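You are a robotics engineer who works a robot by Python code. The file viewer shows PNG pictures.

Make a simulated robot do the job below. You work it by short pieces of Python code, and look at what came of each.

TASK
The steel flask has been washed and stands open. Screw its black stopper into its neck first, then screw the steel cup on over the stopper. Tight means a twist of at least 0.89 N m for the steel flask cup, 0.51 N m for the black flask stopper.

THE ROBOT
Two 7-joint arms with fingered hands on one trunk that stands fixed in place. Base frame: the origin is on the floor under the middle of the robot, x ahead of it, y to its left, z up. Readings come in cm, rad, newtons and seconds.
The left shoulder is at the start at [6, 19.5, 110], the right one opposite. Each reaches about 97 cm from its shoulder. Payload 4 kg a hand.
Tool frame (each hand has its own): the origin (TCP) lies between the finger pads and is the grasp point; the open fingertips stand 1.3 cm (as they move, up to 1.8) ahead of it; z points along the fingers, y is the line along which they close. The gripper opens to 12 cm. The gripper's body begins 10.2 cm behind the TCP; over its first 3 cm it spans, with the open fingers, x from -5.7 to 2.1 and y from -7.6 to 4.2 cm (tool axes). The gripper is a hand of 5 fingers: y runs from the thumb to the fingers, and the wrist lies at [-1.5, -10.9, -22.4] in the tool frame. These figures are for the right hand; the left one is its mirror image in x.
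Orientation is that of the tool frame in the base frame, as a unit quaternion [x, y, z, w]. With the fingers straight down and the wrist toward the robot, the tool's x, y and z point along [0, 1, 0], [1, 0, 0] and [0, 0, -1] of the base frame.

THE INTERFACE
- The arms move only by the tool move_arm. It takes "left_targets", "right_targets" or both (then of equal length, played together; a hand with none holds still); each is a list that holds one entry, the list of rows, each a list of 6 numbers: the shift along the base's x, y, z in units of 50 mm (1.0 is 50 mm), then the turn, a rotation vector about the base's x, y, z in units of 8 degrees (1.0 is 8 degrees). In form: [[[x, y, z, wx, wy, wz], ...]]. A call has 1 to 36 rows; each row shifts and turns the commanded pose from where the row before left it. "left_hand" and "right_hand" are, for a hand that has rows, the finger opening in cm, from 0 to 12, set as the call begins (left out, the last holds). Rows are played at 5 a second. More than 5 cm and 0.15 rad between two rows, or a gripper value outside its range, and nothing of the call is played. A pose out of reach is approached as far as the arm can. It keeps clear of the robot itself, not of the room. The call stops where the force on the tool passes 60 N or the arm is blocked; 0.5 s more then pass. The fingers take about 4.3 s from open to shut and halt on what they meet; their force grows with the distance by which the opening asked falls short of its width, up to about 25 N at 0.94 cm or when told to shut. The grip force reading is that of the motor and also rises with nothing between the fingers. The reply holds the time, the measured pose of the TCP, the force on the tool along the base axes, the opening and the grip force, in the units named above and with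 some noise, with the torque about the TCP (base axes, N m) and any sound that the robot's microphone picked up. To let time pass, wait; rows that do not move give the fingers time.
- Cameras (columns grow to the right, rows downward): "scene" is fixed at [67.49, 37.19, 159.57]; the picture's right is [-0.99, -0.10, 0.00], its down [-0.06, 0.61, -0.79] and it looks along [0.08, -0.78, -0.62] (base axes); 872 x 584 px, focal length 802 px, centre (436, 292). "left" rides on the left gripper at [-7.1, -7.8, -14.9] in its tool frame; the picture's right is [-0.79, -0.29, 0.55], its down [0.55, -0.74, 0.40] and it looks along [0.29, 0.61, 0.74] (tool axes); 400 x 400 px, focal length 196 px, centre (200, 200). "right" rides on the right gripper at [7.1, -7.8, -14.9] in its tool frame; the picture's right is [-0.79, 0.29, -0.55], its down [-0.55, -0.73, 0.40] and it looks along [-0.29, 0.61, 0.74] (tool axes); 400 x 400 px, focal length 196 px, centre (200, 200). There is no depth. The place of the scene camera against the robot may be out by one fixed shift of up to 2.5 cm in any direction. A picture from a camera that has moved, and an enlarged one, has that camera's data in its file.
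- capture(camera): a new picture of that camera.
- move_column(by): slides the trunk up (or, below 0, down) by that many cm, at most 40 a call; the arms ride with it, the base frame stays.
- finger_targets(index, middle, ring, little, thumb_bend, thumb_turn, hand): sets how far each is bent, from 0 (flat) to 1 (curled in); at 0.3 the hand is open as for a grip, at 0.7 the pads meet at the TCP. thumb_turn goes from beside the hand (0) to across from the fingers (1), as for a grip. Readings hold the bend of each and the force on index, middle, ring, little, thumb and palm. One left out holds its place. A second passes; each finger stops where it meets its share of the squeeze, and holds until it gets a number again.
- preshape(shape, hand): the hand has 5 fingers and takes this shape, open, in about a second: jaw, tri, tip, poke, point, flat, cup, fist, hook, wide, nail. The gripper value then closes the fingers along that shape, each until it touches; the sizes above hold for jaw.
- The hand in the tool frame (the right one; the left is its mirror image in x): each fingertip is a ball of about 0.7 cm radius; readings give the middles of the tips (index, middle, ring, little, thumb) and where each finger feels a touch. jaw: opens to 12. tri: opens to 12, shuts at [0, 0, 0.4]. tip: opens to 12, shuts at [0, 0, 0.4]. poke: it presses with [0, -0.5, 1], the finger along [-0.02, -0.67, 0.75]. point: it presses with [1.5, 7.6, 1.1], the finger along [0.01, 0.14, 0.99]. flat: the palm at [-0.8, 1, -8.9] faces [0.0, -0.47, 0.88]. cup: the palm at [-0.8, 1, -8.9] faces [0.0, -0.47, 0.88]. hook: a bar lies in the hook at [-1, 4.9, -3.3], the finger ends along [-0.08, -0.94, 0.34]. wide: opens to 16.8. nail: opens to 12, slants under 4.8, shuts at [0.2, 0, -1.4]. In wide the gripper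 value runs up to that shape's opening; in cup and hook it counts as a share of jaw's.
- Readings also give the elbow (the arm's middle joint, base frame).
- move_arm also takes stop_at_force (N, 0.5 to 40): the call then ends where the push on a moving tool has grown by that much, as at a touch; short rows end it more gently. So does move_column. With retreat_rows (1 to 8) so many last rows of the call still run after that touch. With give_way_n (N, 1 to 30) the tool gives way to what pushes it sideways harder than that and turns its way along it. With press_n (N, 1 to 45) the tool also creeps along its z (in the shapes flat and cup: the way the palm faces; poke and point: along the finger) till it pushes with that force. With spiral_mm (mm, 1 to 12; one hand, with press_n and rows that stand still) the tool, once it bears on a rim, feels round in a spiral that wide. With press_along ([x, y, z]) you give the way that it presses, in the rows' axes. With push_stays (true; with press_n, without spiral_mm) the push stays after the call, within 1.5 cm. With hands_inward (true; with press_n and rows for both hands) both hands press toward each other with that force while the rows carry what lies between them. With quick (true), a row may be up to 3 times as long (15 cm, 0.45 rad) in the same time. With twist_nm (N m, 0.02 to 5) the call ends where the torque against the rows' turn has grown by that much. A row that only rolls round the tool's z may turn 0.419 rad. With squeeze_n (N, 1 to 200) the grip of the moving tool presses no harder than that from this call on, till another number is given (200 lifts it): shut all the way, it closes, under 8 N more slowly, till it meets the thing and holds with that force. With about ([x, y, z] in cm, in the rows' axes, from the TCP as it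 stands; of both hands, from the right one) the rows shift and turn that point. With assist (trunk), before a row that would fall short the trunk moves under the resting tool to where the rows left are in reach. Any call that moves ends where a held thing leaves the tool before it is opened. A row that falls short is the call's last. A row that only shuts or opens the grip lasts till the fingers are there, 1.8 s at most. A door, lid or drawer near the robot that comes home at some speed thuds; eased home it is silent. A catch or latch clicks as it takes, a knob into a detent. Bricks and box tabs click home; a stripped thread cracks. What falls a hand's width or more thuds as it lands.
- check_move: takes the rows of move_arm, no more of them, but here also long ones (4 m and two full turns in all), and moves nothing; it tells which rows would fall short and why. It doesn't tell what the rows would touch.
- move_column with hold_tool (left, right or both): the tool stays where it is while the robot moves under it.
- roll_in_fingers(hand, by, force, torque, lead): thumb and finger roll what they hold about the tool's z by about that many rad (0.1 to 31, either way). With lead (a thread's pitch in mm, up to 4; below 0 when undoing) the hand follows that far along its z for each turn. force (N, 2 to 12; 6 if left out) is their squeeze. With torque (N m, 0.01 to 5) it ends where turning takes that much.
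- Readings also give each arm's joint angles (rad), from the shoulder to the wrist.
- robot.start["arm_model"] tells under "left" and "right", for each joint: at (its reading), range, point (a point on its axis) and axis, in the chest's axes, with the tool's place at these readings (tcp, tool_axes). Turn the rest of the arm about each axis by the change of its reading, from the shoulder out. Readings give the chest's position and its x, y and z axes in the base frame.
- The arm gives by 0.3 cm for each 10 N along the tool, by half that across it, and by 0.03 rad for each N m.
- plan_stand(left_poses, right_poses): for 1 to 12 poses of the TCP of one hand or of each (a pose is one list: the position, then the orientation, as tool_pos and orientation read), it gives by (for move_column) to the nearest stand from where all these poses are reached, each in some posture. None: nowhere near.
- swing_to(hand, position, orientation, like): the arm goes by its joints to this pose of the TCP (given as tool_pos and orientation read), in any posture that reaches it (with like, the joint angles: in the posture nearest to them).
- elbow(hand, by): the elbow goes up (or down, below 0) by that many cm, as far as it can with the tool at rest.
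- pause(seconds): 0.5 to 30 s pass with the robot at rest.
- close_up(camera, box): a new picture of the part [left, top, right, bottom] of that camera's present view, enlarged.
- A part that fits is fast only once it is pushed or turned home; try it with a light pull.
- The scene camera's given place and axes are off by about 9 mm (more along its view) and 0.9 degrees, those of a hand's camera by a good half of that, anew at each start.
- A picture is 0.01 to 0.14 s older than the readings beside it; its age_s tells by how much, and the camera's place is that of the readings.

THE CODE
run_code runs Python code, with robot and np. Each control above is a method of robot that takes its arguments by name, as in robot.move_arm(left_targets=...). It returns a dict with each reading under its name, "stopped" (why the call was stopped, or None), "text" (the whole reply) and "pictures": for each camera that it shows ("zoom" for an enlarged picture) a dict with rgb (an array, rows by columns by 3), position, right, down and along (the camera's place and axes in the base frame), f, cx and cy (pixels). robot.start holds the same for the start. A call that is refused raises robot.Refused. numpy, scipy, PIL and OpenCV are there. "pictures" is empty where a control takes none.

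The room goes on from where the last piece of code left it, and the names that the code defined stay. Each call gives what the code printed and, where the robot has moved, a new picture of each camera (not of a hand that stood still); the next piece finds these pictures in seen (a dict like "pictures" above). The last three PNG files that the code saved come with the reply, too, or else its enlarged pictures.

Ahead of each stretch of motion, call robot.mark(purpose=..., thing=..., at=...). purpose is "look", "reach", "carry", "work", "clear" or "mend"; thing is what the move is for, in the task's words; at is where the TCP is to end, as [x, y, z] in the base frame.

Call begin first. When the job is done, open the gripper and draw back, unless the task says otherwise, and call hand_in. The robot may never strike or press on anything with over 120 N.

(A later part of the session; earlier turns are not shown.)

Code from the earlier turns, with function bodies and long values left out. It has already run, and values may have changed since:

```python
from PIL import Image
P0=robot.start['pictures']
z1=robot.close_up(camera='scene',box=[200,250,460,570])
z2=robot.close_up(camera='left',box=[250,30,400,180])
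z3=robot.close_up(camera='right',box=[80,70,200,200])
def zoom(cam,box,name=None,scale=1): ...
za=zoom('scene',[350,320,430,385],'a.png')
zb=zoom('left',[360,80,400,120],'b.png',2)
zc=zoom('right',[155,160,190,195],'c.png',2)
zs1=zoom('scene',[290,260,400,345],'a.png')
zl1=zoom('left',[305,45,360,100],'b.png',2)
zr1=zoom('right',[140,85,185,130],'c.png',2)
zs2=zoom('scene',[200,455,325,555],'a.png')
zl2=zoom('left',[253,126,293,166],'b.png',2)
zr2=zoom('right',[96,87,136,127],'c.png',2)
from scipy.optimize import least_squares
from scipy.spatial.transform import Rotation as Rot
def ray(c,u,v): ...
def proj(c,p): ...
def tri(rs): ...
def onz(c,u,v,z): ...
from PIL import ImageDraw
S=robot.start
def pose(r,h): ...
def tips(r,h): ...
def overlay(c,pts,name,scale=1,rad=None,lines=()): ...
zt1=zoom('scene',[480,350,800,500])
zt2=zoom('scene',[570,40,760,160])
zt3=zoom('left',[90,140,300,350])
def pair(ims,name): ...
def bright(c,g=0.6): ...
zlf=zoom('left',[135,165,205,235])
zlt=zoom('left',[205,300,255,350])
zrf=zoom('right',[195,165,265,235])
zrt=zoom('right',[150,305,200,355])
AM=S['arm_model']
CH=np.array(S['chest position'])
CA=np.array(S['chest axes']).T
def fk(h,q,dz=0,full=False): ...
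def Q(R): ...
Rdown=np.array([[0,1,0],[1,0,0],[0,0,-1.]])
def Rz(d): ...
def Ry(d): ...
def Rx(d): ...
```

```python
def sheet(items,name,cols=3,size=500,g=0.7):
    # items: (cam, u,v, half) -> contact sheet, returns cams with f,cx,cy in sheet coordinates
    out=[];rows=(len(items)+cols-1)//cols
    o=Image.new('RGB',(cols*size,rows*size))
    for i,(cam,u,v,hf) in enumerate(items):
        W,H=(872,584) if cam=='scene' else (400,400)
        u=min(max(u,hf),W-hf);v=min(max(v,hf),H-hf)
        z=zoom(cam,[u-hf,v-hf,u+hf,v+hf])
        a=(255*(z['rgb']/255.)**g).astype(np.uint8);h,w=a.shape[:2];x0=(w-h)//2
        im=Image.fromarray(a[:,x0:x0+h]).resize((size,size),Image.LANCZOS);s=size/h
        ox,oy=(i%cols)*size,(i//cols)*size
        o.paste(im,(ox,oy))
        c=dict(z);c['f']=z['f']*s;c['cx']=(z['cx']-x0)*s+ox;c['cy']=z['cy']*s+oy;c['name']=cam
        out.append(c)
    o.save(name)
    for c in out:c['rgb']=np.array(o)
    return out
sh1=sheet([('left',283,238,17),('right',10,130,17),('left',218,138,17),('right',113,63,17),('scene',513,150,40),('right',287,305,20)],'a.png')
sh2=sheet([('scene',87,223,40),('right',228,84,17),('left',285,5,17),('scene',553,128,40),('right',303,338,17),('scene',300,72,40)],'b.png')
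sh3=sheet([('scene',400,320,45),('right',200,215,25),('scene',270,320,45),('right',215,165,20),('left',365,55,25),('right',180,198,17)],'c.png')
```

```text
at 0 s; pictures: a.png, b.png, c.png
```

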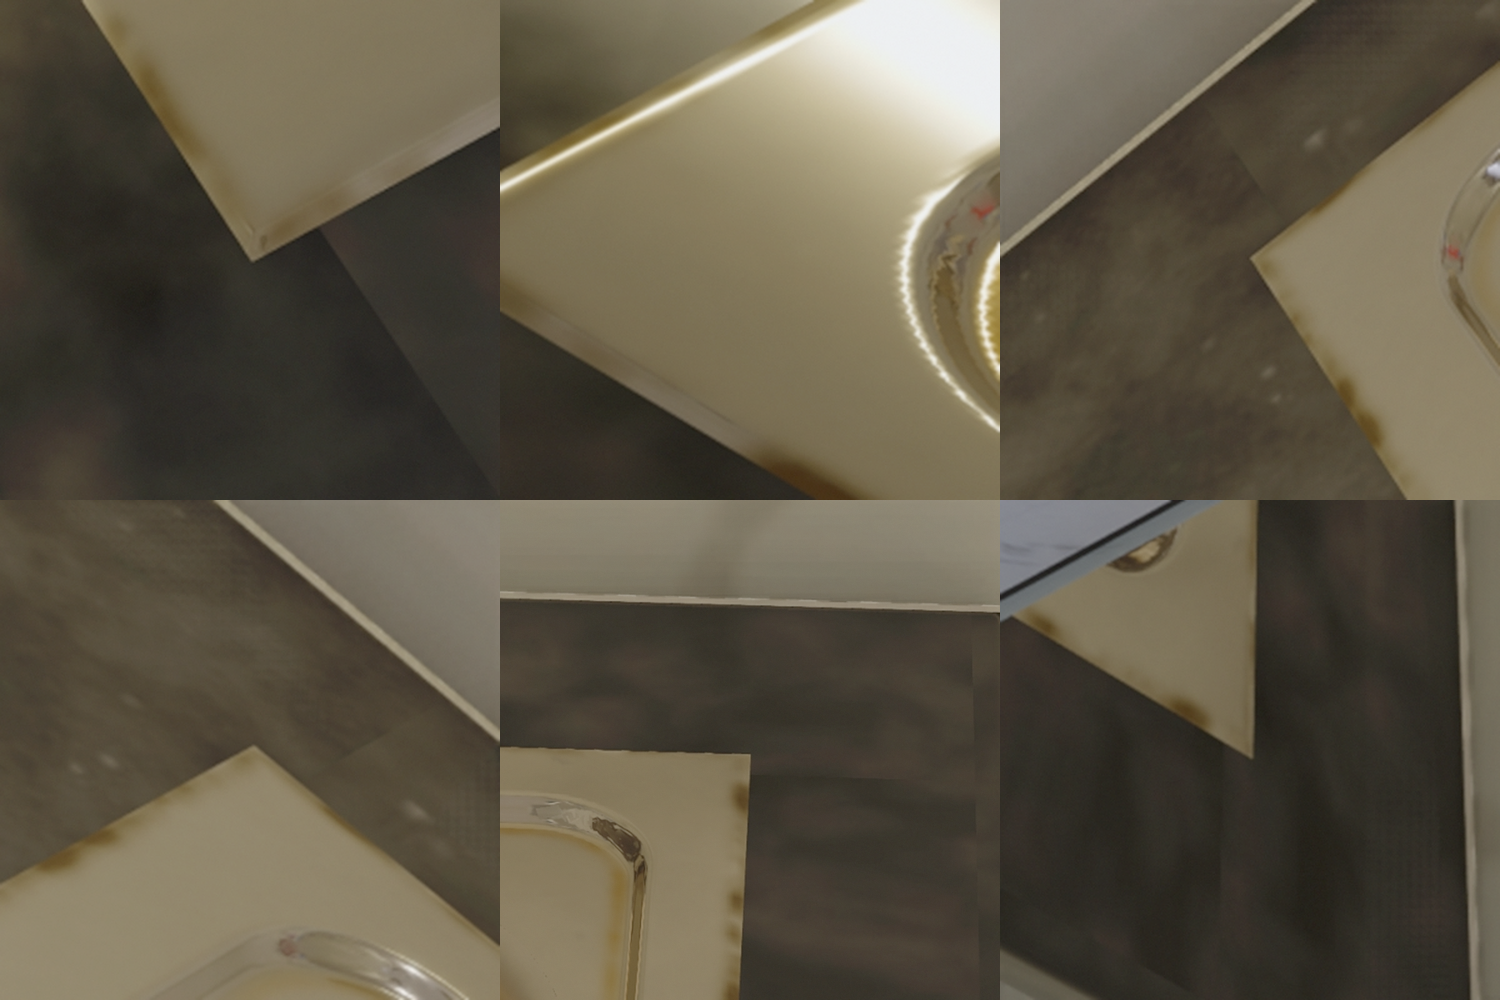

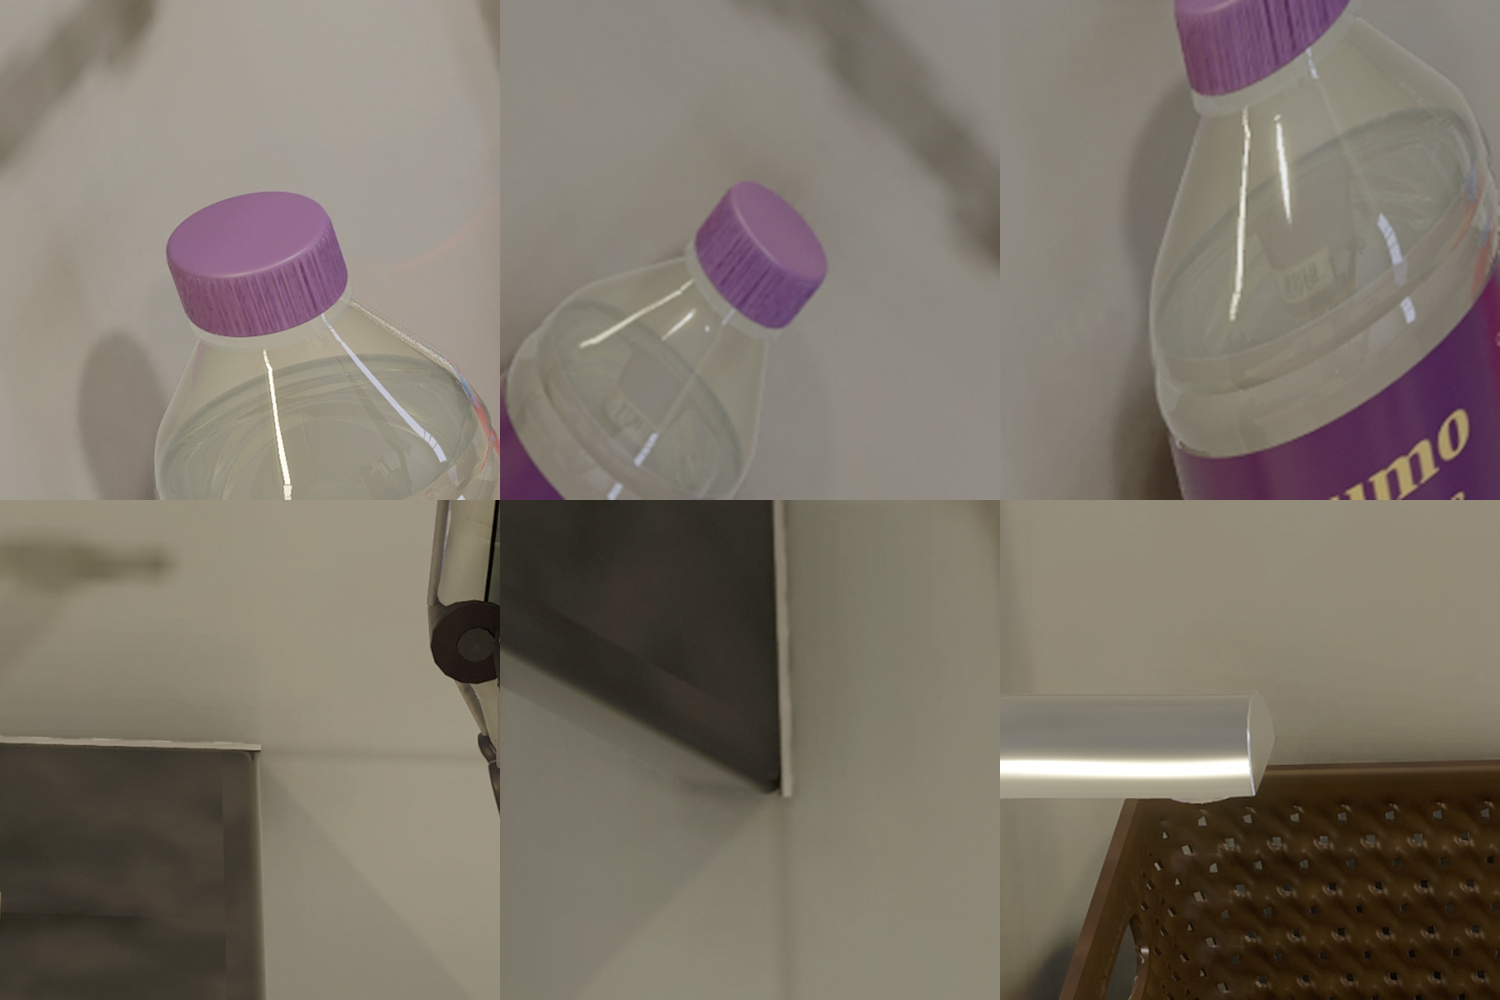

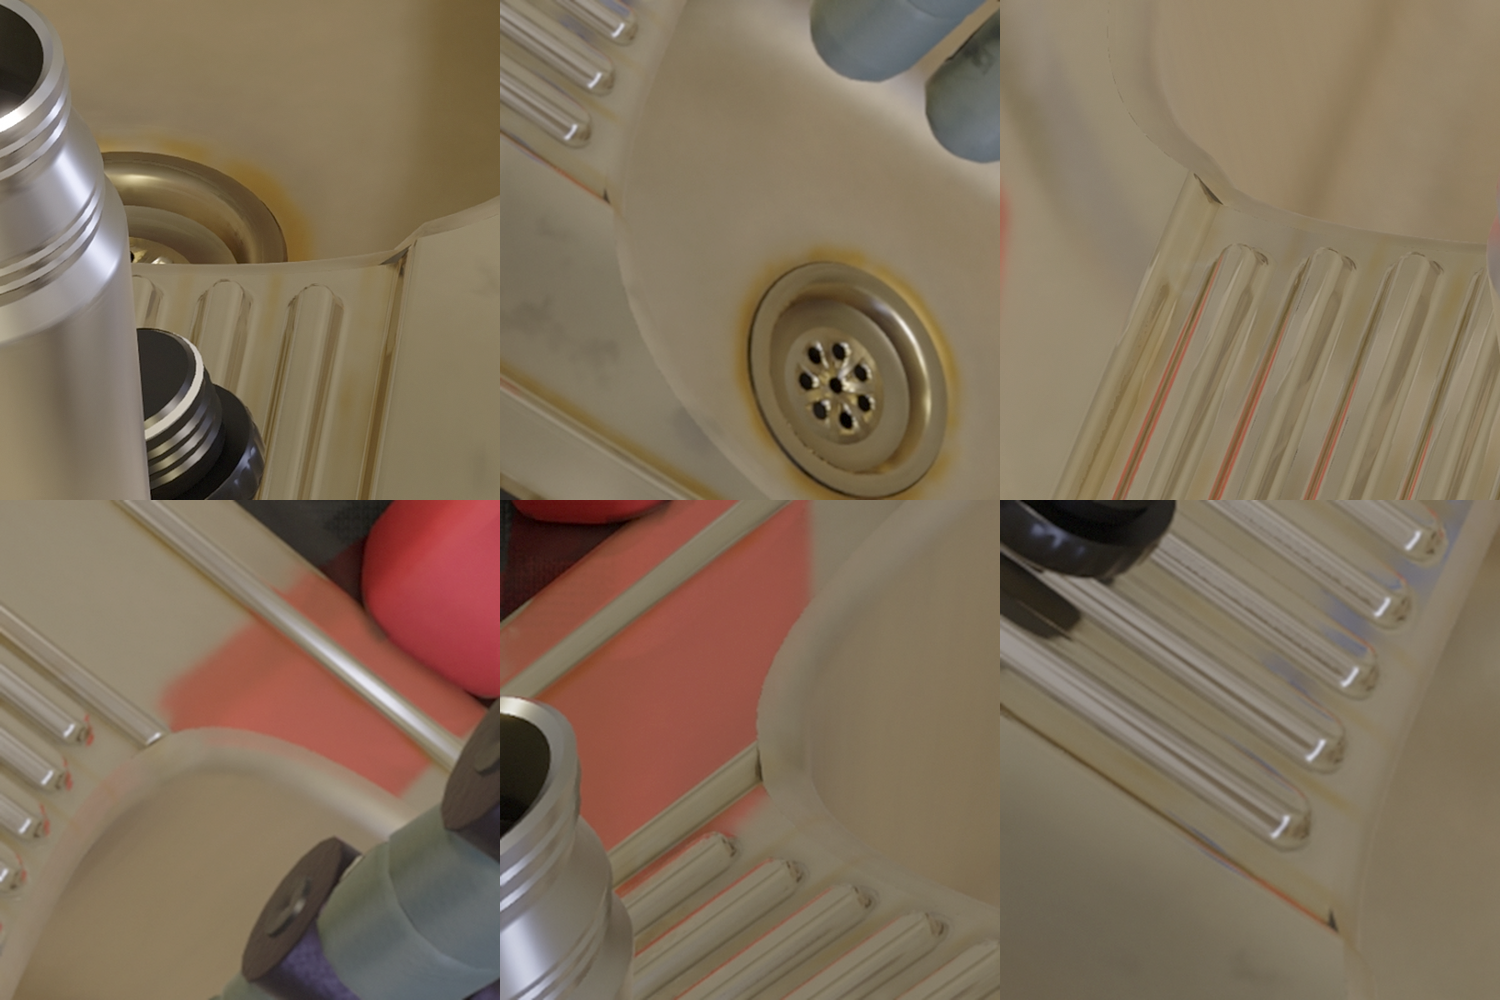

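```python
for n,cs in (('scene',[zs1,zs2,za,zt1,zt2,P0['scene'],z1['pictures']['zoom']]),('left',[zl1,zl2,zb,zlf,zlt,P0['left'],z2['pictures']['zoom']]),('right',[zr1,zr2,zc,zrf,zrt,P0['right'],z3['pictures']['zoom']])):
    for c in cs:c['name']=n
CAL={k:np.zeros(6) for k in('scene','left','right')}
def cor(c,cal=None):
    x=(cal or CAL)[c['name']]
    R=np.array([c['right'],c['down'],c['along']]).T
    R2=R@Rot.from_rotvec(x[3:]).as_matrix()
    d=dict(c);d['position']=np.array(c['position'])+R@x[:3];d['right'],d['down'],d['along']=R2.T
    return d
# point observations: name, cam,u,v,sigma(rad)
PO=[('cupc',zs2,399,166),('cupc',zl2,160.5,127),('cupc',zr2,189,117),
('sNL',sh1[0],253,262),('sFL',sh1[2],1250,259),('sFL',sh1[3],254,745),('sNR',sh1[4],751,755),('sNR',sh1[5],1253,759),
('bot',sh2[0],249,233),('bot',sh2[1],779,232),('cNR',sh2[3],260,745),('cNR',sh2[4],791,796),
('dN',sh3[0],416,239),('dN',sh3[5],1340,936),('dF',sh3[2],1194,173),('dF',sh3[3],168,733),('dF',sh3[4],757,742)]
PO=[o+(0.0012,) for o in PO]
H=lambda L:[(u/2,v/2) for u,v in L]
CO=[('rim',zs1,[(266,193),(559,176),(430,94),(392,274),(300,137),(350,107),(500,106),(545,140),(300,251),(340,269),(460,263),(520,236),(548,207)]),
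('rim',zl1,H([(164,310),(583,155),(480,90),(255,372),(200,229),(300,151),(400,105),(555,108),(540,245),(450,313),(350,356),(185,354)])),
('rim',zr1,H([(287,165),(612,325),(365,99),(535,384),(310,115),(450,124),(540,187),(595,263),(585,371),(450,362),(380,315),(315,243)]))]
# known points (fingertips) : cam,u,v,xyz,sigma cm
tl,tr=tips(S,'left'),tips(S,'right')
KO=[(zt1,757,341,tl[4],.3),(zt1,122,396,tl[3],.3),(zt2,752,440,tr[4],.3),(zt2,135,445,tr[0],.3),
(zlf,612/2,320/2,tl[0],.5),(zlf,328/2,476/2,tl[2],.5),(zlt,385/2,462/2,tl[4],.4),(zrf,194/2,310/2,tr[0],.5),(zrf,479/2,467/2,tr[2],.5),(zrt,350/2,395/2,tr[4],.4)]
SAMEZ=[('sNL','sFL'),('sNR','sFL'),('dN','dF')]
def ba(verbose=True):
    global CAL,PT,CI
    pn=sorted({o[0] for o in PO});cn=sorted({o[0] for o in CO})
    x0=list(np.concatenate([CAL[k] for k in CAL]))
    for n in pn:
        ob=[o for o in PO if o[0]==n]
        x0+=list(tri([ray(cor(o[1]),o[2],o[3]) for o in ob])[0] if len(ob)>1 else onz(cor(ob[0][1]),ob[0][2],ob[0][3],85))
    for n in cn:
        ob=[o for o in CO if o[0]==n]
        x0+=list(CI[n]) if n in CI else list(tri([ray(cor(o[1]),*np.mean(o[2],0)) for o in ob])[0])+[2.2]
    def un(x):
        cal={k:x[6*i:6*i+6] for i,k in enumerate(CAL)}
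        pt={n:x[18+3*i:21+3*i] for i,n in enumerate(pn)};b=18+3*len(pn)
        ci={n:x[b+4*i:b+4*i+4] for i,n in enumerate(cn)}
        return cal,pt,ci
    def res(x):
        cal,pt,ci=un(x);r=[]
        r+=list(cal['scene']/[1.5,1.5,2,.012,.012,.012])
        for k in('left','right'):r+=list(cal[k]/[.35,.35,.45,.007,.007,.007])
        for n,c,u,v,s in PO:r+=list((proj(cor(c,cal),pt[n])[0]-[u,v])/c['f']/s)
        for c,u,v,p,s in KO:
            cc=cor(c,cal);r+=list((proj(cc,p)[0]-[u,v])/c['f']*((p-cc['position'])@cc['along'])/s)
        for n,c,L in CO:
            cc=cor(c,cal)
            for u,v in L:
                p=onz(cc,u,v,ci[n][2]);r.append((np.linalg.norm(p[:2]-ci[n][:2])-ci[n][3])/0.06)
        for a,b in SAMEZ:r.append((pt[a][2]-pt[b][2])/0.05)
        r.append((pt['sNR']-pt['sNL'])@(pt['sFL']-pt['sNL'])/4000/0.002)
        return np.array(r)
    s=least_squares(res,x0,x_scale='jac');CAL,PT,CI=un(s.x)
    sd=un(np.sqrt(np.diag(np.linalg.pinv(s.jac.T@s.jac))))
    if verbose:
        print('cost',2*s.cost,len(s.fun)-len(s.x))
        for k in CAL:print(k,CAL[k],sd[0][k])
        for k in PT:print(k,PT[k],sd[1][k])
        for k in CI:print(k,CI[k],sd[2][k])
    return s
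CI={}
s=ba();print(s.fun)
```

```text
cost 14.923089023198191 67
scene [-0.21   1.879  0.932 -0.008 -0.007  0.016] [0.31  0.25  0.493 0.003 0.004 0.004]
left [ 0.268 -0.142 -0.364  0.     0.005  0.003] [0.182 0.152 0.185 0.004 0.004 0.004]
right [-0.433 -0.002 -0.063  0.003 -0.002  0.001] [0.174 0.194 0.212 0.004 0.004 0.003]
bot [116.337 -35.612 106.939] [0.601 0.387 0.383]
cNR [  60.107 -102.716   86.601] [0.382 1.853 0.997]
cupc [ 92.036 -11.837  91.857] [0.393 0.227 0.409]
dF [102.396 -47.145  85.458] [0.519 0.464 0.496]
dN [ 78.058 -46.489  85.456] [0.319 0.4   0.494]
sFL [112.802   0.213  86.232] [0.828 0.279 0.661]
sNL [67.65   0.16  86.232] [0.262 0.216 0.663]
sNR [ 67.764 -93.605  86.234] [0.371 1.205 0.664]
rim [ 84.297 -24.821 107.587   2.136] [0.273 0.228 0.263 0.019]
[-0.14   1.252  0.466 -0.696 -0.588  1.313  0.764 -0.406 -0.809  0.034
  0.704  0.455 -1.237 -0.007 -0.141  0.437 -0.222  0.101 -0.059 -0.077
  0.058  0.151  0.071 -0.072  0.009 -0.014  0.053 -0.025 -0.028 -0.067
 -0.206 -0.044 -0.071  0.099 -0.048 -0.164 -0.108  0.043 -0.011 -0.024
 -0.01   0.005  0.096 -0.079  0.001 -0.065 -0.002 -0.006  0.393 -0.166
  0.083  0.31  -0.272 -0.153 -0.117 -0.197  0.547  0.017  0.413  0.348
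  0.213  0.243  0.236  0.135  0.103 -0.265 -0.262  0.015 -0.279 -0.028
 -0.115 -0.099  0.012  0.429  0.219  0.014 -0.57   0.293  0.403 -0.142
  0.435  0.718 -0.72  -0.073  0.129  0.32   0.156  0.279 -0.059  0.065
 -1.067 -0.183 -0.062  0.323 -0.432 -0.667  0.54  -0.089  0.168  0.239
  0.024 -0.23  -0.034  0.186 -0.342 -0.213  0.33  -0.216 -0.185 -0.001
  0.03  -0.038  0.023]
at 0 s; pictures: none, as the robot has not moved
```

```python
def fitc(obs,xy=None,x0=None):
    def res(x):
        c=x[:2] if xy is None else xy
        return [np.linalg.norm(onz(cor(cam),u,v,x[-2])[:2]-c)-x[-1] for cam,L in obs for u,v in L]
    s=least_squares(res,x0);return s.x,np.abs(s.fun).max()
def circ(c,r,ax=(0,0,1),n=60):
    ax=np.array(ax,float);ax/=np.linalg.norm(ax);a=np.cross(ax,[0.3,1,0.1]);a/=np.linalg.norm(a);b=np.cross(ax,a)
    t=np.linspace(0,2*np.pi,n);return np.array(c)+r*(np.outer(np.cos(t),a)+np.outer(np.sin(t),b))
Z1,Z2,Z3=[z['pictures']['zoom'] for z in(z1,z2,z3)]
F=CI['rim'][:2]
print('rim outer',fitc([(zs1,[(243,200),(390,290),(585,180),(300,275),(520,255)]),(zl1,H([(133,330),(240,393),(622,150),(450,340)]))],F,[107,2.5]))
print('neck bottom',fitc([(zs1,[(390,370),(300,343),(520,335)]),(zl1,H([(240,500),(400,460),(540,385)])),(zr1,H([(380,463),(490,497),(270,380)]))],F,[105,2.5]))
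print('thread bottom',fitc([(zs1,[(400,495),(300,466),(540,458),(610,400)]),(zl1,H([(240,657),(400,622),(570,528),(150,620)])),(zr1,H([(310,605),(440,641),(170,480)]))],F,[103,3]))
print('shoulder',fitc([(zs1,[(400,545),(300,521),(560,505),(640,440),(230,470)]),(zl1,H([(240,717),(400,692),(590,595),(120,675)])),(zr1,H([(300,678),(440,701),(170,575),(80,445)]))],F,[103,3]))
print('base',fitc([(Z1,[(485,375),(445,361),(525,363),(540,340)]),(Z2,[(215,318),(190,308),(250,310),(266,293)]),(Z3,[(185,294),(160,283),(149,265),(205,293)])],F,[85,3.3]))
Cc=PT['cupc'][:2]
print('cup top',fitc([(zs2,[(253,195),(360,281),(450,268),(538,150),(430,55),(510,220)]),(zl2,H([(148,310),(230,396),(410,355),(502,215),(380,110)])),(zr2,H([(186,185),(260,298),(440,372),(563,300),(290,95)]))],Cc,[91,2.5]))
print('cup chamfer',fitc([(zs2,[(370,337),(270,298),(480,310),(570,220)]),(zl2,H([(250,470),(150,420),(400,437),(510,360)])),(zr2,H([(350,438),(200,335),(480,455),(135,220)]))],Cc,[91,3]))
print('cup bottom',fitc([(zs2,[(410,550),(330,527),(520,528),(600,468),(637,400)]),(zl2,H([(380,700),(540,650),(640,560),(280,675)])),(zr2,H([(370,742),(200,695),(80,595),(470,718)]))],Cc,[85,3.3]))
st=fitc([(zb,H([(241,440),(300,478),(380,487),(500,467),(620,415),(700,352),(734,290)])),(zc,H([(232,240),(250,305),(300,367),(370,415),(440,430),(485,415)])),(za,[(357,307),(400,277),(435,240),(451,195)])],None,[85,-37,88,2]);print('seal low edge',st)
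Sc=st[0][:2]
print('plug top',fitc([(zb,H([(620,220),(500,238),(380,285),(300,335),(265,420),(380,452),(580,398),(715,280)])),(zc,H([(320,185),(420,228),(490,310),(330,355),(440,400)])),(za,[(360,127),(425,190),(375,263)])],Sc,[88,2]))
print('head upper',fitc([(zb,H([(207,560),(230,632),(350,657),(500,630),(650,570),(760,490),(780,375)])),(zc,H([(125,300),(125,370),(180,450),(280,522),(400,535),(455,480),(180,260)])),(za,[(370,447),(450,400),(510,340),(528,280),(490,228)])],Sc,[86,2.5]))
print('head lower',fitc([(zb,H([(230,700),(360,737),(520,712),(660,655),(780,570)])),(zc,H([(95,430),(150,520),(240,583),(330,600),(400,572)])),(za,[(375,508),(450,478),(520,420),(545,370)])],Sc,[86,2.5]))
```

```text
rim outer (array([107.594,   2.51 ]), np.float64(0.056458125889344846))
neck bottom (array([106.114,   2.483]), np.float64(0.14257105269697767))
thread bottom (array([104.1  ,   2.909]), np.float64(0.12327579933527355))
shoulder (array([103.449,   3.347]), np.float64(0.17799695845414698))
base (array([85.449,  3.401]), np.float64(0.14091473111764685))
cup top (array([91.851,  2.451]), np.float64(0.05705637646895845))
cup chamfer (array([90.927,  2.941]), np.float64(0.10310545572852403))
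cup bottom (array([85.518,  3.372]), np.float64(0.16571927107699524))
seal low edge (array([ 84.092, -36.202,  89.554,   2.266]), np.float64(0.08834173843740034))
plug top (array([89.305,  1.668]), np.float64(0.5752773904282888))
head upper (array([87.619,  2.915]), np.float64(0.669962579728494))
head lower (array([86.814,  3.439]), np.float64(0.38031288097544014))
at 0 s; pictures: none, as the robot has not moved
```

```python
SO=[[(zb,H([(241,440),(300,478),(380,487),(500,467),(620,415),(700,352),(734,290)])),(zc,H([(232,240),(250,305),(300,367),(370,415),(440,430),(485,415)])),(za,[(357,307),(400,277),(435,240),(451,195)])],
[(zb,H([(620,220),(500,238),(380,285),(300,335),(265,420),(380,452),(580,398),(715,280)])),(zc,H([(320,185),(420,228),(490,310),(330,355),(440,400)])),(za,[(360,127),(425,190),(375,263)])],
[(zb,H([(207,560),(230,632),(350,657),(500,630),(650,570),(760,490),(780,375)])),(zc,H([(125,300),(125,370),(180,450),(280,522),(400,535),(455,480),(180,260)])),(za,[(370,447),(450,400),(510,340),(528,280),(490,228)])],
[(zb,H([(230,700),(360,737),(520,712),(660,655),(780,570)])),(zc,H([(95,430),(150,520),(240,583),(330,600),(400,572)])),(za,[(375,508),(450,478),(520,420),(545,370)])]]
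def dcirc(cam,uv,c,r,ax):
    cc=cor(cam);P=circ(c,r,ax,240);q=proj(cc,P);out=[]
    sc=((np.array(c)-cc['position'])@cc['along'])/cc['f']
    a=q[:-1];b=q[1:]-a
    for p in np.array(uv,float):
        t=np.clip(((p-a)*b).sum(1)/(b*b).sum(1),0,1);dv=p-a-t[:,None]*b;d=np.linalg.norm(dv,axis=1);i=d.argmin()
        out.append(d[i]*np.sign(b[i,0]*dv[i,1]-b[i,1]*dv[i,0])*sc)
    return out
def res(x):
    ax=np.array([x[3],x[4],1]);ax/=np.linalg.norm(ax);hs=[0,x[5],x[6],x[7]];r=[]
    for i,ob in enumerate(SO):
        for cam,L in ob:r+=dcirc(cam,L,x[:3]+ax*hs[i],x[8+i],ax)
    return r
s=least_squares(res,[84.5,-36.5,88.5,0,0,.3,-1.5,-2.3,2.1,1.9,2.6,2.6]);print(s.x,s.fun)
x=s.x;ax=np.array([x[3],x[4],1]);ax/=np.linalg.norm(ax)
Ls=[circ(x[:3]+ax*h,r,ax) for h,r in zip([0,x[5],x[6],x[7]],x[8:])]
overlay(bright(cor(za),.5),[],'a.png',1,lines=Ls);overlay(bright(cor(zb),.5),[],'b.png',2,lines=Ls);overlay(bright(cor(zc),.5),[],'c.png',2,lines=Ls)
```

```text
[ 83.769 -36.2    89.149   0.278  -0.013   0.305  -1.904  -3.012   2.074
   1.878   2.555   2.597] [ 0.017 -0.054  0.013  0.066  0.058  0.015 -0.005 -0.047 -0.016  0.003
  0.023 -0.001  0.016 -0.031 -0.047 -0.017  0.02  -0.015 -0.029 -0.029
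  0.014  0.001  0.004  0.043  0.087 -0.025  0.006  0.025 -0.    -0.044
  0.015 -0.059 -0.056  0.035  0.058  0.037 -0.016 -0.032 -0.043 -0.006
 -0.004  0.072  0.019 -0.03  -0.147  0.035 -0.079  0.032 -0.042  0.012
  0.065  0.01   0.016  0.043  0.032  0.007  0.04  -0.087  0.019  0.024
 -0.044  0.009 -0.02  -0.013 -0.005 -0.029]
at 0 s; pictures: a.png, b.png, c.png
```

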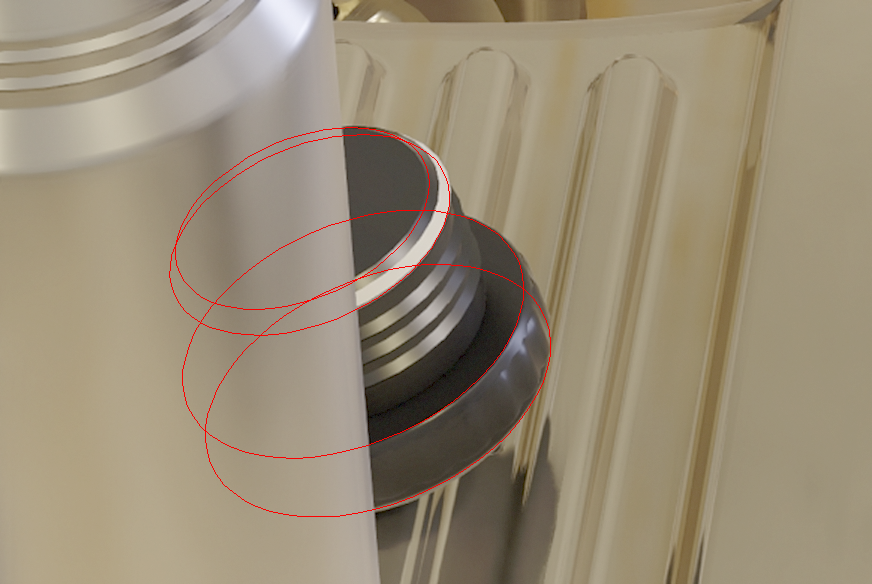

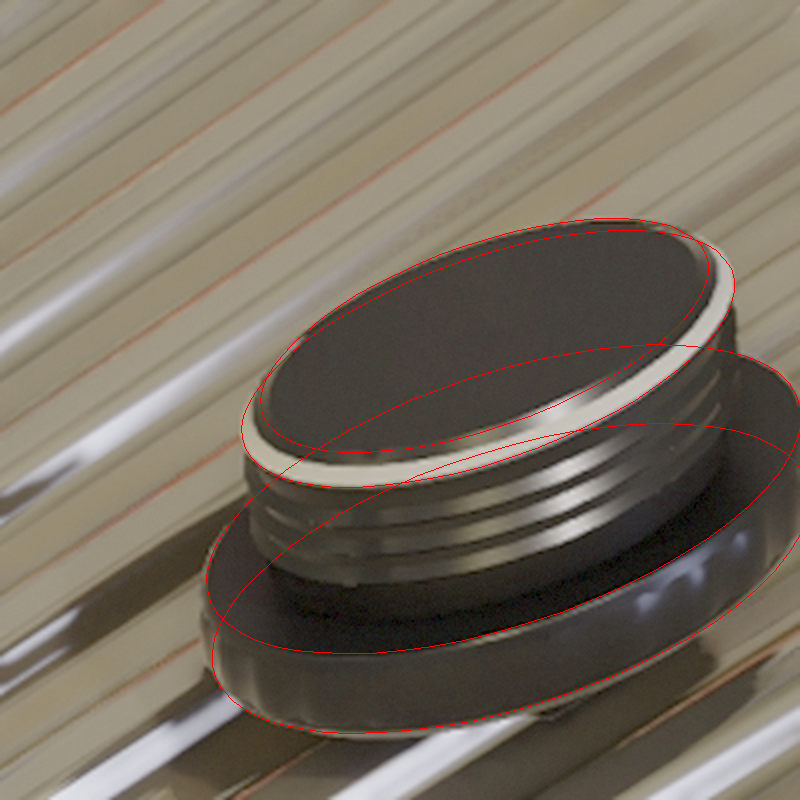

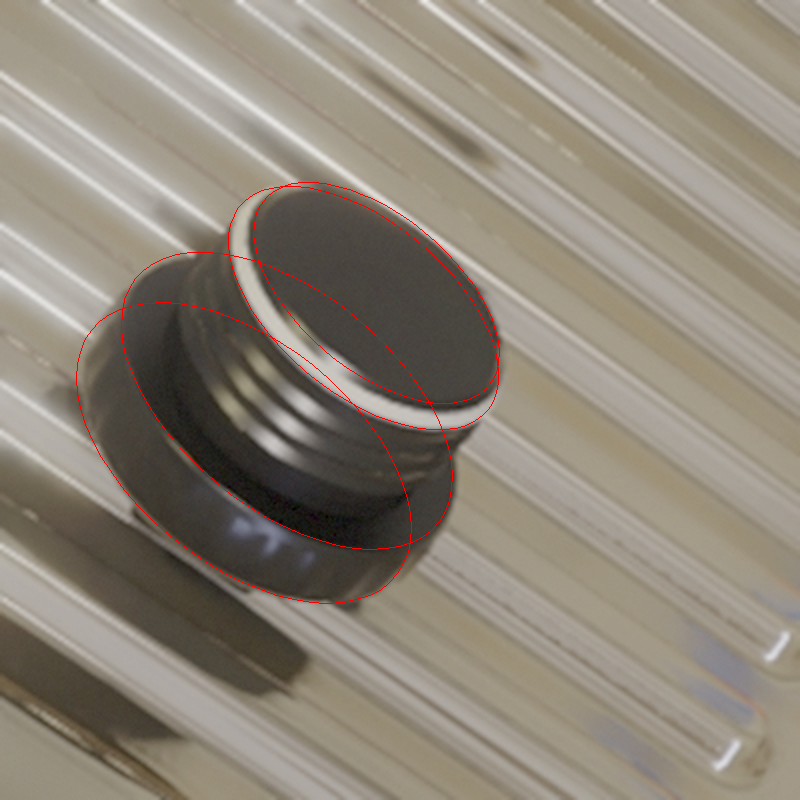

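```python
from scipy.spatial.transform import Slerp,RotationSpline
from scipy.interpolate import CubicSpline,PchipInterpolator
STP=s.x.copy()
last=S
def path(way,vmax=3.0,wmax=0.12,ease=True,nmin=2):
    # way: list of (p,R); returns dense poses on a smooth curve
    P=np.array([w[0] for w in way],float);Rs=Rot.from_matrix([w[1] for w in way])
    d=[max(np.linalg.norm(P[i+1]-P[i])/vmax,(Rs[i+1]*Rs[i].inv()).magnitude()/wmax,1e-3) for i in range(len(way)-1)]
    T=np.r_[0,np.cumsum(d)]
    fp=PchipInterpolator(T,P);fr=Slerp(T,Rs)
    n=max(nmin,int(np.ceil(T[-1]))+(2 if ease else 0))
    w=np.ones(n)
    if ease and n>=5:w[0]=w[-1]=0.35;w[1]=w[-2]=0.7
    t=np.r_[0,np.cumsum(w)];t=np.minimum(t/t[-1]*T[-1],T[-1])
    return fp(t),fr(t)
def torows(P,Rs):
    return [list(map(float,np.r_[(P[i+1]-P[i])/5,np.degrees((Rs[i+1]*Rs[i].inv()).as_rotvec())/8])) for i in range(len(P)-1)]
def rows(h,way,start=None,**k):return torows(*path([start or pose(last,h)]+way,**k))
def chk(h,rw):
    r=robot.check_move(**{h+'_targets':[rw]});print(len(rw),r['text']);return r
def show(r,hs=('left','right')):
    print('t',r['t'],'stopped',r['stopped'],[ (k,r[k]) for k in r if 'sound' in k or 'heard' in k],'chest',r.get('chest position'))
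    for h in hs:
        for k in r:
            if k.startswith(h):print(' ',k,r[k])
def mv(h,rw,hand=None,quiet=False,**k):
    global last
    a={h+'_targets':[rw]}
    if hand is not None:a[h+'_hand']=hand
    last=robot.move_arm(**a,**k)
    if not quiet:show(last,(h,))
    return last
def ik(h,p,R,q0,dz=0,w=0.02):
    lo,hi=np.array(AM[h]['range']).T
    def res(q):
        P,RR=fk(h,q,dz);return np.r_[(P-p)/10,Rot.from_matrix(RR@R.T).as_rotvec(),w*(q-q0)]
    s=least_squares(res,np.clip(q0,lo+1e-3,hi-1e-3),bounds=(lo,hi));return s.x,np.linalg.norm(s.fun[:6])
def side_left(yaw):
    z=np.array([np.cos(np.radians(yaw)),np.sin(np.radians(yaw)),0]);x=np.array([0,0,-1.]);return np.array([x,np.cross(z,x),z]).T
RL=side_left(-55)
gL=np.r_[F,96.0]+RL[:,2]*1.5
preL=gL-RL[:,2]*9.5+[0,0,1.0]
rw=rows('left',[(preL-RL[:,2]*6+[-1,0,5],RL),(preL,RL),(gL,RL)],vmax=4,wmax=.14)
r=chk('left',rw);print({k:v for k,v in r.items() if k not in('text','pictures')})
print(robot.plan_stand(left_poses=[list(gL)+Q(RL)])['text'])
P,Rs=path([pose(last,'left'),(preL-RL[:,2]*6+[-1,0,5],RL),(preL,RL),(gL,RL)],vmax=4,wmax=.14)
q=np.array(S['left_joint angles'])
for p,R in zip(P,Rs):
    q,e=ik('left',p,R.as_matrix(),q);pts=fk('left',q,full=True)[2];print(p,q,round(e,3),pts[3],pts[5])
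zz=zoom('scene',[640,60,872,330]);overlay(bright(cor(dict(zz,name='scene'))),[P0['left']['position']],'a.png',1,1.0)
```

```text
19 every row is in reach
left fingertips at the last pose, as now bent (base frame): [[90.8, -22.6, 96.7], [90.8, -22.6, 95.0], [90.6, -22.2, 93.3], [89.6, -20.6, 91.8], [79.6, -30.1, 96.1]]
{'stopped': None, 'every row is in reach': '', 'left fingertips at the last pose, as now bent (base frame)': [[90.8, -22.6, 96.7], [90.8, -22.6, 95.0], [90.6, -22.2, 93.3], [89.6, -20.6, 91.8], [79.6, -30.1, 96.1]]}
by: -10.0
[ 59.35   4.79 121.32] [-0.243  0.265  0.426  1.731 -0.92   0.985  0.98 ] 0.0 [ 17.874  26.516 142.702] [ 48.455   6.264 143.67 ]
[ 59.58    4.509 120.99 ] [-0.233  0.255  0.42   1.753 -0.917  0.937  1.015] 0.0 [ 17.586  26.758 142.751] [ 48.362   6.785 143.112]
[ 60.091   3.892 120.279] [-0.217  0.237  0.406  1.8   -0.921  0.837  1.093] 0.0 [ 17.103  27.17  142.822] [ 48.205   7.727 141.83 ]
[ 60.937   2.89  119.153] [-0.2    0.22   0.377  1.871 -0.956  0.686  1.228] 0.0 [ 16.681  27.593 142.859] [ 48.058   8.821 139.631]
[ 61.909   1.756 117.904] [-0.196  0.215  0.33   1.946 -1.052  0.526  1.416] 0.0 [ 16.635  27.818 142.817] [ 48.008   9.596 137.028]
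[ 62.998   0.5   116.542] [-0.206  0.225  0.249  2.022 -1.284  0.358  1.728] 0.001 [ 17.054  27.863 142.667] [ 48.073  10.027 134.062]
[ 64.192  -0.867 115.077] [-0.035  0.267  0.328  2.073 -1.844  0.251  2.307] 0.003 [ 18.75   29.19  141.666] [ 48.262  10.072 130.796]
[ 65.481  -2.334 113.518] [ 0.291  0.391  0.629  2.071 -2.339  0.326  2.762] 0.002 [ 22.262  32.571 138.697] [ 48.516   9.756 127.171]
[ 66.856  -3.891 111.875] [ 0.437  0.557  0.786  2.06  -2.603  0.461  2.98 ] 0.001 [ 26.109  35.224 134.634] [ 48.912   9.07  123.296]
[ 68.305  -5.527 110.157] [ 0.545  0.798  0.944  2.045 -2.742  0.644  3.002] 0.0 [ 30.532  37.898 127.82 ] [ 49.457   7.985 119.246]
[ 69.818  -7.231 108.375] [ 0.629  1.157  1.127  2.008 -2.862  0.839  2.856] 0.003 [ 34.688  39.365 116.271] [ 50.158   6.496 115.117]
[ 71.385  -8.993 106.537] [ 0.643  1.501  1.31   1.937 -2.862  0.943  2.598] 0.1 [ 36.449  37.004 105.214] [ 51.881   5.063 113.126]
[ 72.995 -10.802 104.654] [ 0.568  1.45   1.214  1.858 -2.862  0.909  2.796] 0.211 [ 37.587  35.384 107.345] [ 53.414   2.95  111.653]
[ 74.639 -12.648 102.734] [ 0.47   1.412  1.109  1.776 -2.862  0.919  3.002] 0.316 [ 38.86   32.832 109.343] [ 54.517   0.042 110.134]
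[ 76.41  -14.591 100.478] [ 0.413  1.479  1.098  1.667 -2.862  0.89   3.002] 0.369 [ 39.695  30.341 107.672] [ 56.472  -1.894 108.29 ]
[ 78.524 -16.875  97.81 ] [ 0.334  1.532  1.062  1.522 -2.862  0.834  3.002] 0.388 [ 40.48   27.189 106.703] [ 58.791  -4.201 106.067]
[ 80.662 -19.486  96.705] [ 0.241  1.581  1.043  1.364 -2.862  0.778  3.002] 0.385 [ 41.044  23.563 106.14 ] [ 60.927  -6.835 104.88 ]
[ 82.825 -22.492  96.204] [ 0.129  1.636  1.032  1.172 -2.862  0.712  3.002] 0.371 [ 41.229  19.191 105.639] [ 62.991  -9.875 104.032]
[ 84.373 -24.821  96.024] [ 0.033  1.685  1.029  1.002 -2.862  0.649  3.002] 0.356 [ 40.945  15.44  105.195] [ 64.433 -12.242 103.46 ]
[ 85.157 -26.05   96.   ] [-0.024  1.714  1.029  0.896 -2.862  0.609  3.002] 0.345 [ 40.579  13.221 104.912] [ 65.155 -13.499 103.165]
at 0 s; pictures: scene, a.png
```

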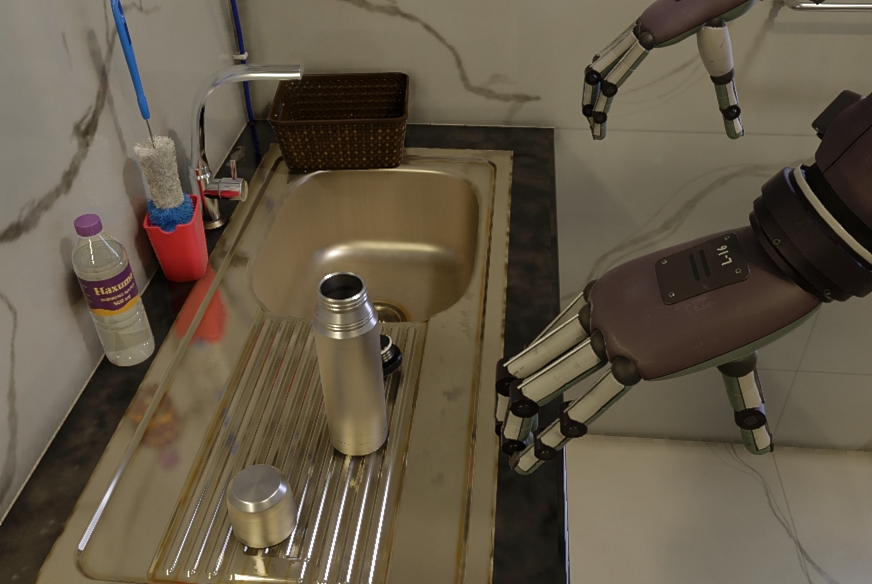

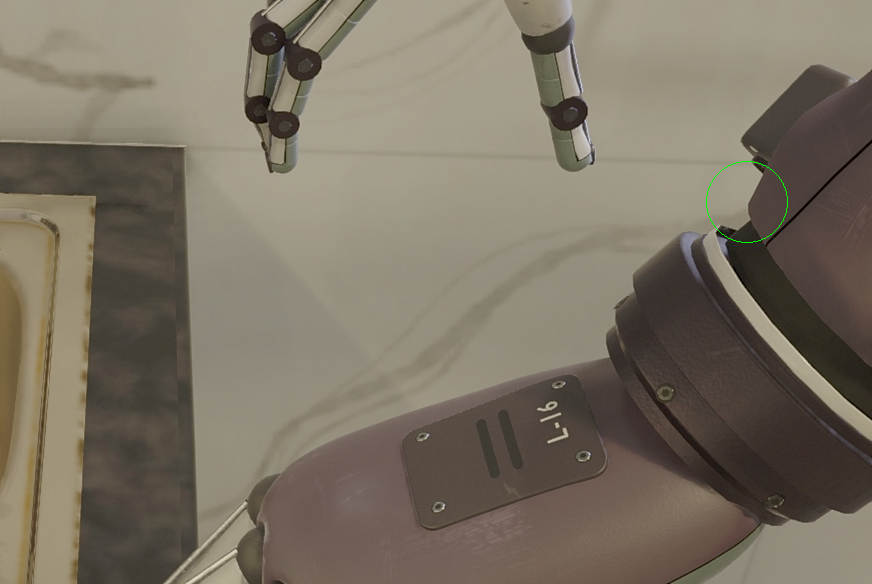

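```python
def side_right(yaw,pitch,flip=False):
    # tool z at yaw, pitched down by pitch; natural (index up) or flipped (index down)
    R=np.array([[0,0,1],[0,-1,0],[1,0,0.]]).T
    if flip:R=R@Rz(180)
    return Rz(yaw)@Ry(pitch)@R
def rep(h,nm,p,R,q0,dz=0):
    q,e=ik(h,np.array(p,float),R,np.array(q0,float),dz,w=.005);pts=fk(h,q,dz,full=True)[2]
    print(nm,q,round(e,3),'elb',pts[3].round(1),'wr',pts[5].round(1),'d',np.linalg.norm(pts[5]-pts[1]).round(1));return q
qpre=rep('left','pre',preL-RL[:,2]*4+[0,0,2],RL,[-.2,1,.3,1.5,-.5,-.5,.5])
qg=rep('left','grasp',gL,RL,qpre)
W=np.array([67,5.0])
qw=rep('left','work',np.r_[W,96.7]+RL[:,2]*1.5,RL,qg)
q0=np.array(S['left_joint angles'])
for t in np.linspace(0,1,9):
    p,R=fk('left',q0+(qpre-q0)*t);print(p,np.degrees(Rot.from_matrix(R@Rdown.T).as_rotvec()))
qr=rep('right','pick',[83,-36.2,86.9],side_right(0,42,True),[0,.8,0,1.2,-1,.8,-.7])
for y in (45,60,75):
    qi=rep('right','insert',np.r_[W,110],side_right(y,-26),[0.3,1,0,1.8,0,-1.2,1.3])
for th in(85,50,15,-20,-55):
    rep('right','top%d'%th,np.r_[W,109.5],Rz(th)@Rdown,[0.3,.5,0,1,0,.8,-np.radians(th)])
rep('right','cup',[92,-11.8,89],Rz(-3)@Ry(-22)@Rdown,[0.3,1,0,1,0,-.5,0])
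```

```text
pre [-0.057  1.182  0.52   1.555  0.031 -1.008  0.742] 0.0 elb [ 39.8  19.4 121.1] wr [55.7 -2.9 97.5] d 55.8
grasp [-0.276  1.575  0.587  0.795  0.062 -0.7    0.603] 0.0 elb [ 39.4   7.4 110.9] wr [ 63.4 -14.   94.5] d 68.2
work [ 0.338  0.917  0.485  2.127 -0.276 -1.202  0.912] 0.0 elb [ 35.   33.6 124.9] wr [46.1 15.9 95.2] d 42.9
[ 59.239   4.725 121.482] [ 0.067 -0.018 -0.08 ]
[ 61.407  -2.947 117.14 ] [-13.081   1.633  -7.16 ]
[ 63.073  -9.807 114.067] [-27.019   2.162 -11.229]
[ 64.827 -15.346 112.052] [-41.123   1.302 -12.123]
[ 67.054 -19.163 110.605] [-54.673  -1.147  -9.781]
[ 69.825 -21.009 109.09 ] [-66.865  -5.301  -4.285]
[ 72.87  -20.813 106.888] [-76.849 -11.167   4.1  ]
[ 75.635 -18.703 103.566] [-83.787 -18.624  14.9  ]
[ 77.414 -14.991  99.   ] [-86.937 -27.41   27.41 ]
pick [ 0.813  1.261  1.171  1.001 -0.596  0.763 -2.151] 0.0 elb [ 31.9 -43.7 111.2] wr [ 67.4 -47.1 103. ] d 67.6
insert [-0.169  0.959  0.346  1.985  0.067 -1.683  1.179] 0.0 elb [ 36.3 -19.4 128.6] wr [45.6 -1.1 98.8] d 45.0
insert [-0.066  0.909  0.315  2.034 -0.228 -1.523  1.324] 0.0 elb [ 35.9 -23.  128.8] wr [47.9 -6.4 98.8] d 45.2
insert [ 0.018  0.892  0.269  2.007 -0.558 -1.386  1.526] 0.0 elb [ 35.8 -25.7 128.3] wr [ 51.5 -11.   98.8] d 47.6
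top85 [-0.302  0.851  0.245  0.929  0.061  1.199 -1.062] 0.0 elb [ 33.4 -17.6 132.5] wr [ 67.6  -6.  131.9] d 66.6
top50 [-0.455  0.663  0.05   1.318 -0.106  0.734 -0.396] 0.0 elb [ 28.1 -17.9 137.7] wr [ 61.2  -4.3 131.9] d 61.2
top15 [-0.844  0.678 -0.395  1.491 -0.37   0.581  0.48 ] 0.0 elb [ 23.6 -11.7 139.8] wr [ 56.9   0.7 131.9] d 58.9
top-20 [-0.905  0.768 -0.401  1.446 -0.703  0.875  1.312] 0.0 elb [ 23.9  -8.3 138.6] wr [ 56.3   7.3 131.9] d 61.0
top-55 [-0.853  0.964 -0.331  1.116 -0.672  1.368  1.755] 0.0 elb [ 27.4  -4.2 133.9] wr [ 59.5  13.  131.9] d 66.3
cup [ 0.194  1.377  0.825  0.615  1.316 -0.538 -2.365] 0.0 elb [ 41.  -24.8 112.7] wr [ 73.5 -12.3 105.7] d 67.9
at 0 s; pictures: none, as the robot has not moved
```

```python
robot.mark(purpose='reach',thing='steel flask',at=[float(v) for v in gL])
rw=rows('left',[(preL-RL[:,2]*6+[-1,0,5],RL),(preL,RL)],vmax=4,wmax=.13)
chk('left',rw)
r=mv('left',rw,hand=11)
print(r['text'])
```

```text
17 every row is in reach
left fingertips at the last pose, as now bent (base frame): [[85.4, -14.8, 97.7], [85.4, -14.8, 96.0], [85.2, -14.4, 94.3], [84.2, -12.9, 92.8], [74.2, -22.3, 97.1]]
t 6.2 stopped None [] chest [0.31, -0.15, 110.04]
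  left_tool_pos [79.23, -18.18, 97.11]
  left_orientation [0.326, 0.625, -0.328, 0.628]
  left_wrist_force [0.4, 0.1, 0.7]
  left_ft_torque [0.0, -0.01, 0.0]
  left_finger_gap 10.79
  left_grip_force 0.0
  left_shape jaw
  left_bend [0.33, 0.33, 0.33, 0.34, 0.34, 0.98]
  left_finger forces [0.1, 0.0, 0.0, 0.0, 0.0, 0.0]
  left_fingertips [[-0.71, 6.24, 0.52], [1.15, 6.21, 0.51], [2.87, 6.34, -0.1], [4.33, 6.47, -1.61], [0.09, -6.38, 0.24]]
  left_joint angles [-0.763, 1.382, -0.454, 1.323, 0.374, -0.888, 1.499]
  left_elbow [32.77, -1.19, 121.03]
  left joints allow a turn about the tool's z of [2.094, -2.967]
t: 6.2
left_tool_pos: [79.23, -18.18, 97.11]
left_orientation: [0.326, 0.625, -0.328, 0.628]
left_wrist_force: [0.4, 0.1, 0.7]
left_ft_torque: [0.0, -0.01, 0.0]
left_finger_gap: 10.79
left_grip_force: 0.0
left_shape: jaw
left_bend: [0.33, 0.33, 0.33, 0.34, 0.34, 0.98]
left_finger forces: [0.1, 0.0, 0.0, 0.0, 0.0, 0.0]
left_fingertips: [[-0.71, 6.24, 0.52], [1.15, 6.21, 0.51], [2.87, 6.34, -0.1], [4.33, 6.47, -1.61], [0.09, -6.38, 0.24]]
left_joint angles: [-0.763, 1.382, -0.454, 1.323, 0.374, -0.888, 1.499]
left_elbow: [32.77, -1.19, 121.03]
right_tool_pos: [52.25, -38.16, 119.4]
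right_orientation: [0.707, 0.707, 0.0, -0.001]
right_wrist_force: [0.6, 0.2, 0.5]
right_ft_torque: [-0.03, -0.02, 0.0]
right_finger_gap: 11.96
right_grip_force: 0.1
right_shape: jaw
right_bend: [0.3, 0.3, 0.3, 0.3, 0.3, 0.97]
right_finger forces: [0.1, 0.0, 0.1, 0.1, 0.1, 0.0]
right_fingertips: [[0.58, 6.67, 0.51], [-1.05, 6.75, 0.47], [-2.76, 6.78, 0.0], [-4.29, 6.87, -1.78], [-0.01, -6.73, 0.16]]
right_joint angles: [0.126, -0.113, 0.068, 1.81, -0.335, 0.785, -0.016]
right_elbow: [5.88, -31.11, 143.66]
left joints allow a turn about the tool's z of: [2.094, -2.967]
trunk travel left (down, up): [-52.2, 6.8]
chest position: [0.31, -0.15, 110.04]
chest axes: [[1.0, 0.0, -0.0018], [0.0, 1.0, 0.0014], [0.0018, -0.0014, 1.0]]
at 6 s; pictures: scene, left
```

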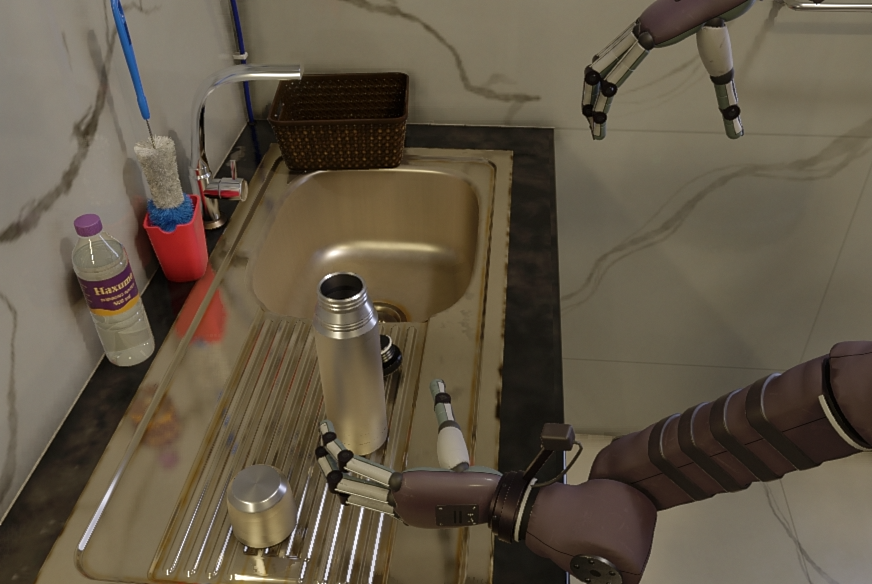

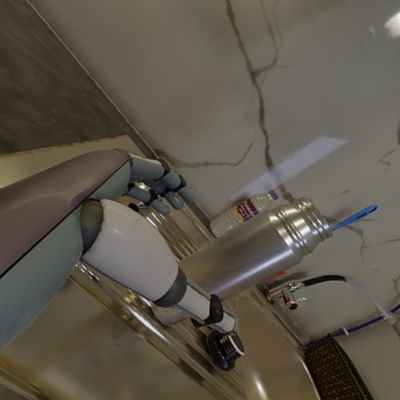

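```python
L1=last
sh4=sheet([('left',128,135,17),('left',273,195,17),('left',308,222,33),('left',227,350,24),('scene',438,392,35),('scene',330,440,35)],'a.png')
im=Image.open('a.png');d=ImageDraw.Draw(im)
def dr(c,P,col=(255,0,0)):
    for u,v in proj(cor(c),P):d.ellipse([u-1,v-1,u+1,v+1],fill=col)
dr(sh4[0],PT['sFL']);dr(sh4[1],PT['bot']);dr(sh4[2],circ(CI['rim'][:3],2.5));dr(sh4[2],circ(np.r_[F,103.45],3.37))
ax=np.r_[STP[3:5],1];ax/=np.linalg.norm(ax)
dr(sh4[3],circ(STP[:3],STP[8],ax,30));dr(sh4[4],tips(L1,'left')[4]);dr(sh4[5],tips(L1,'left')[:2])
im.save('a.png')
```

```text
at 6 s; pictures: a.png
```

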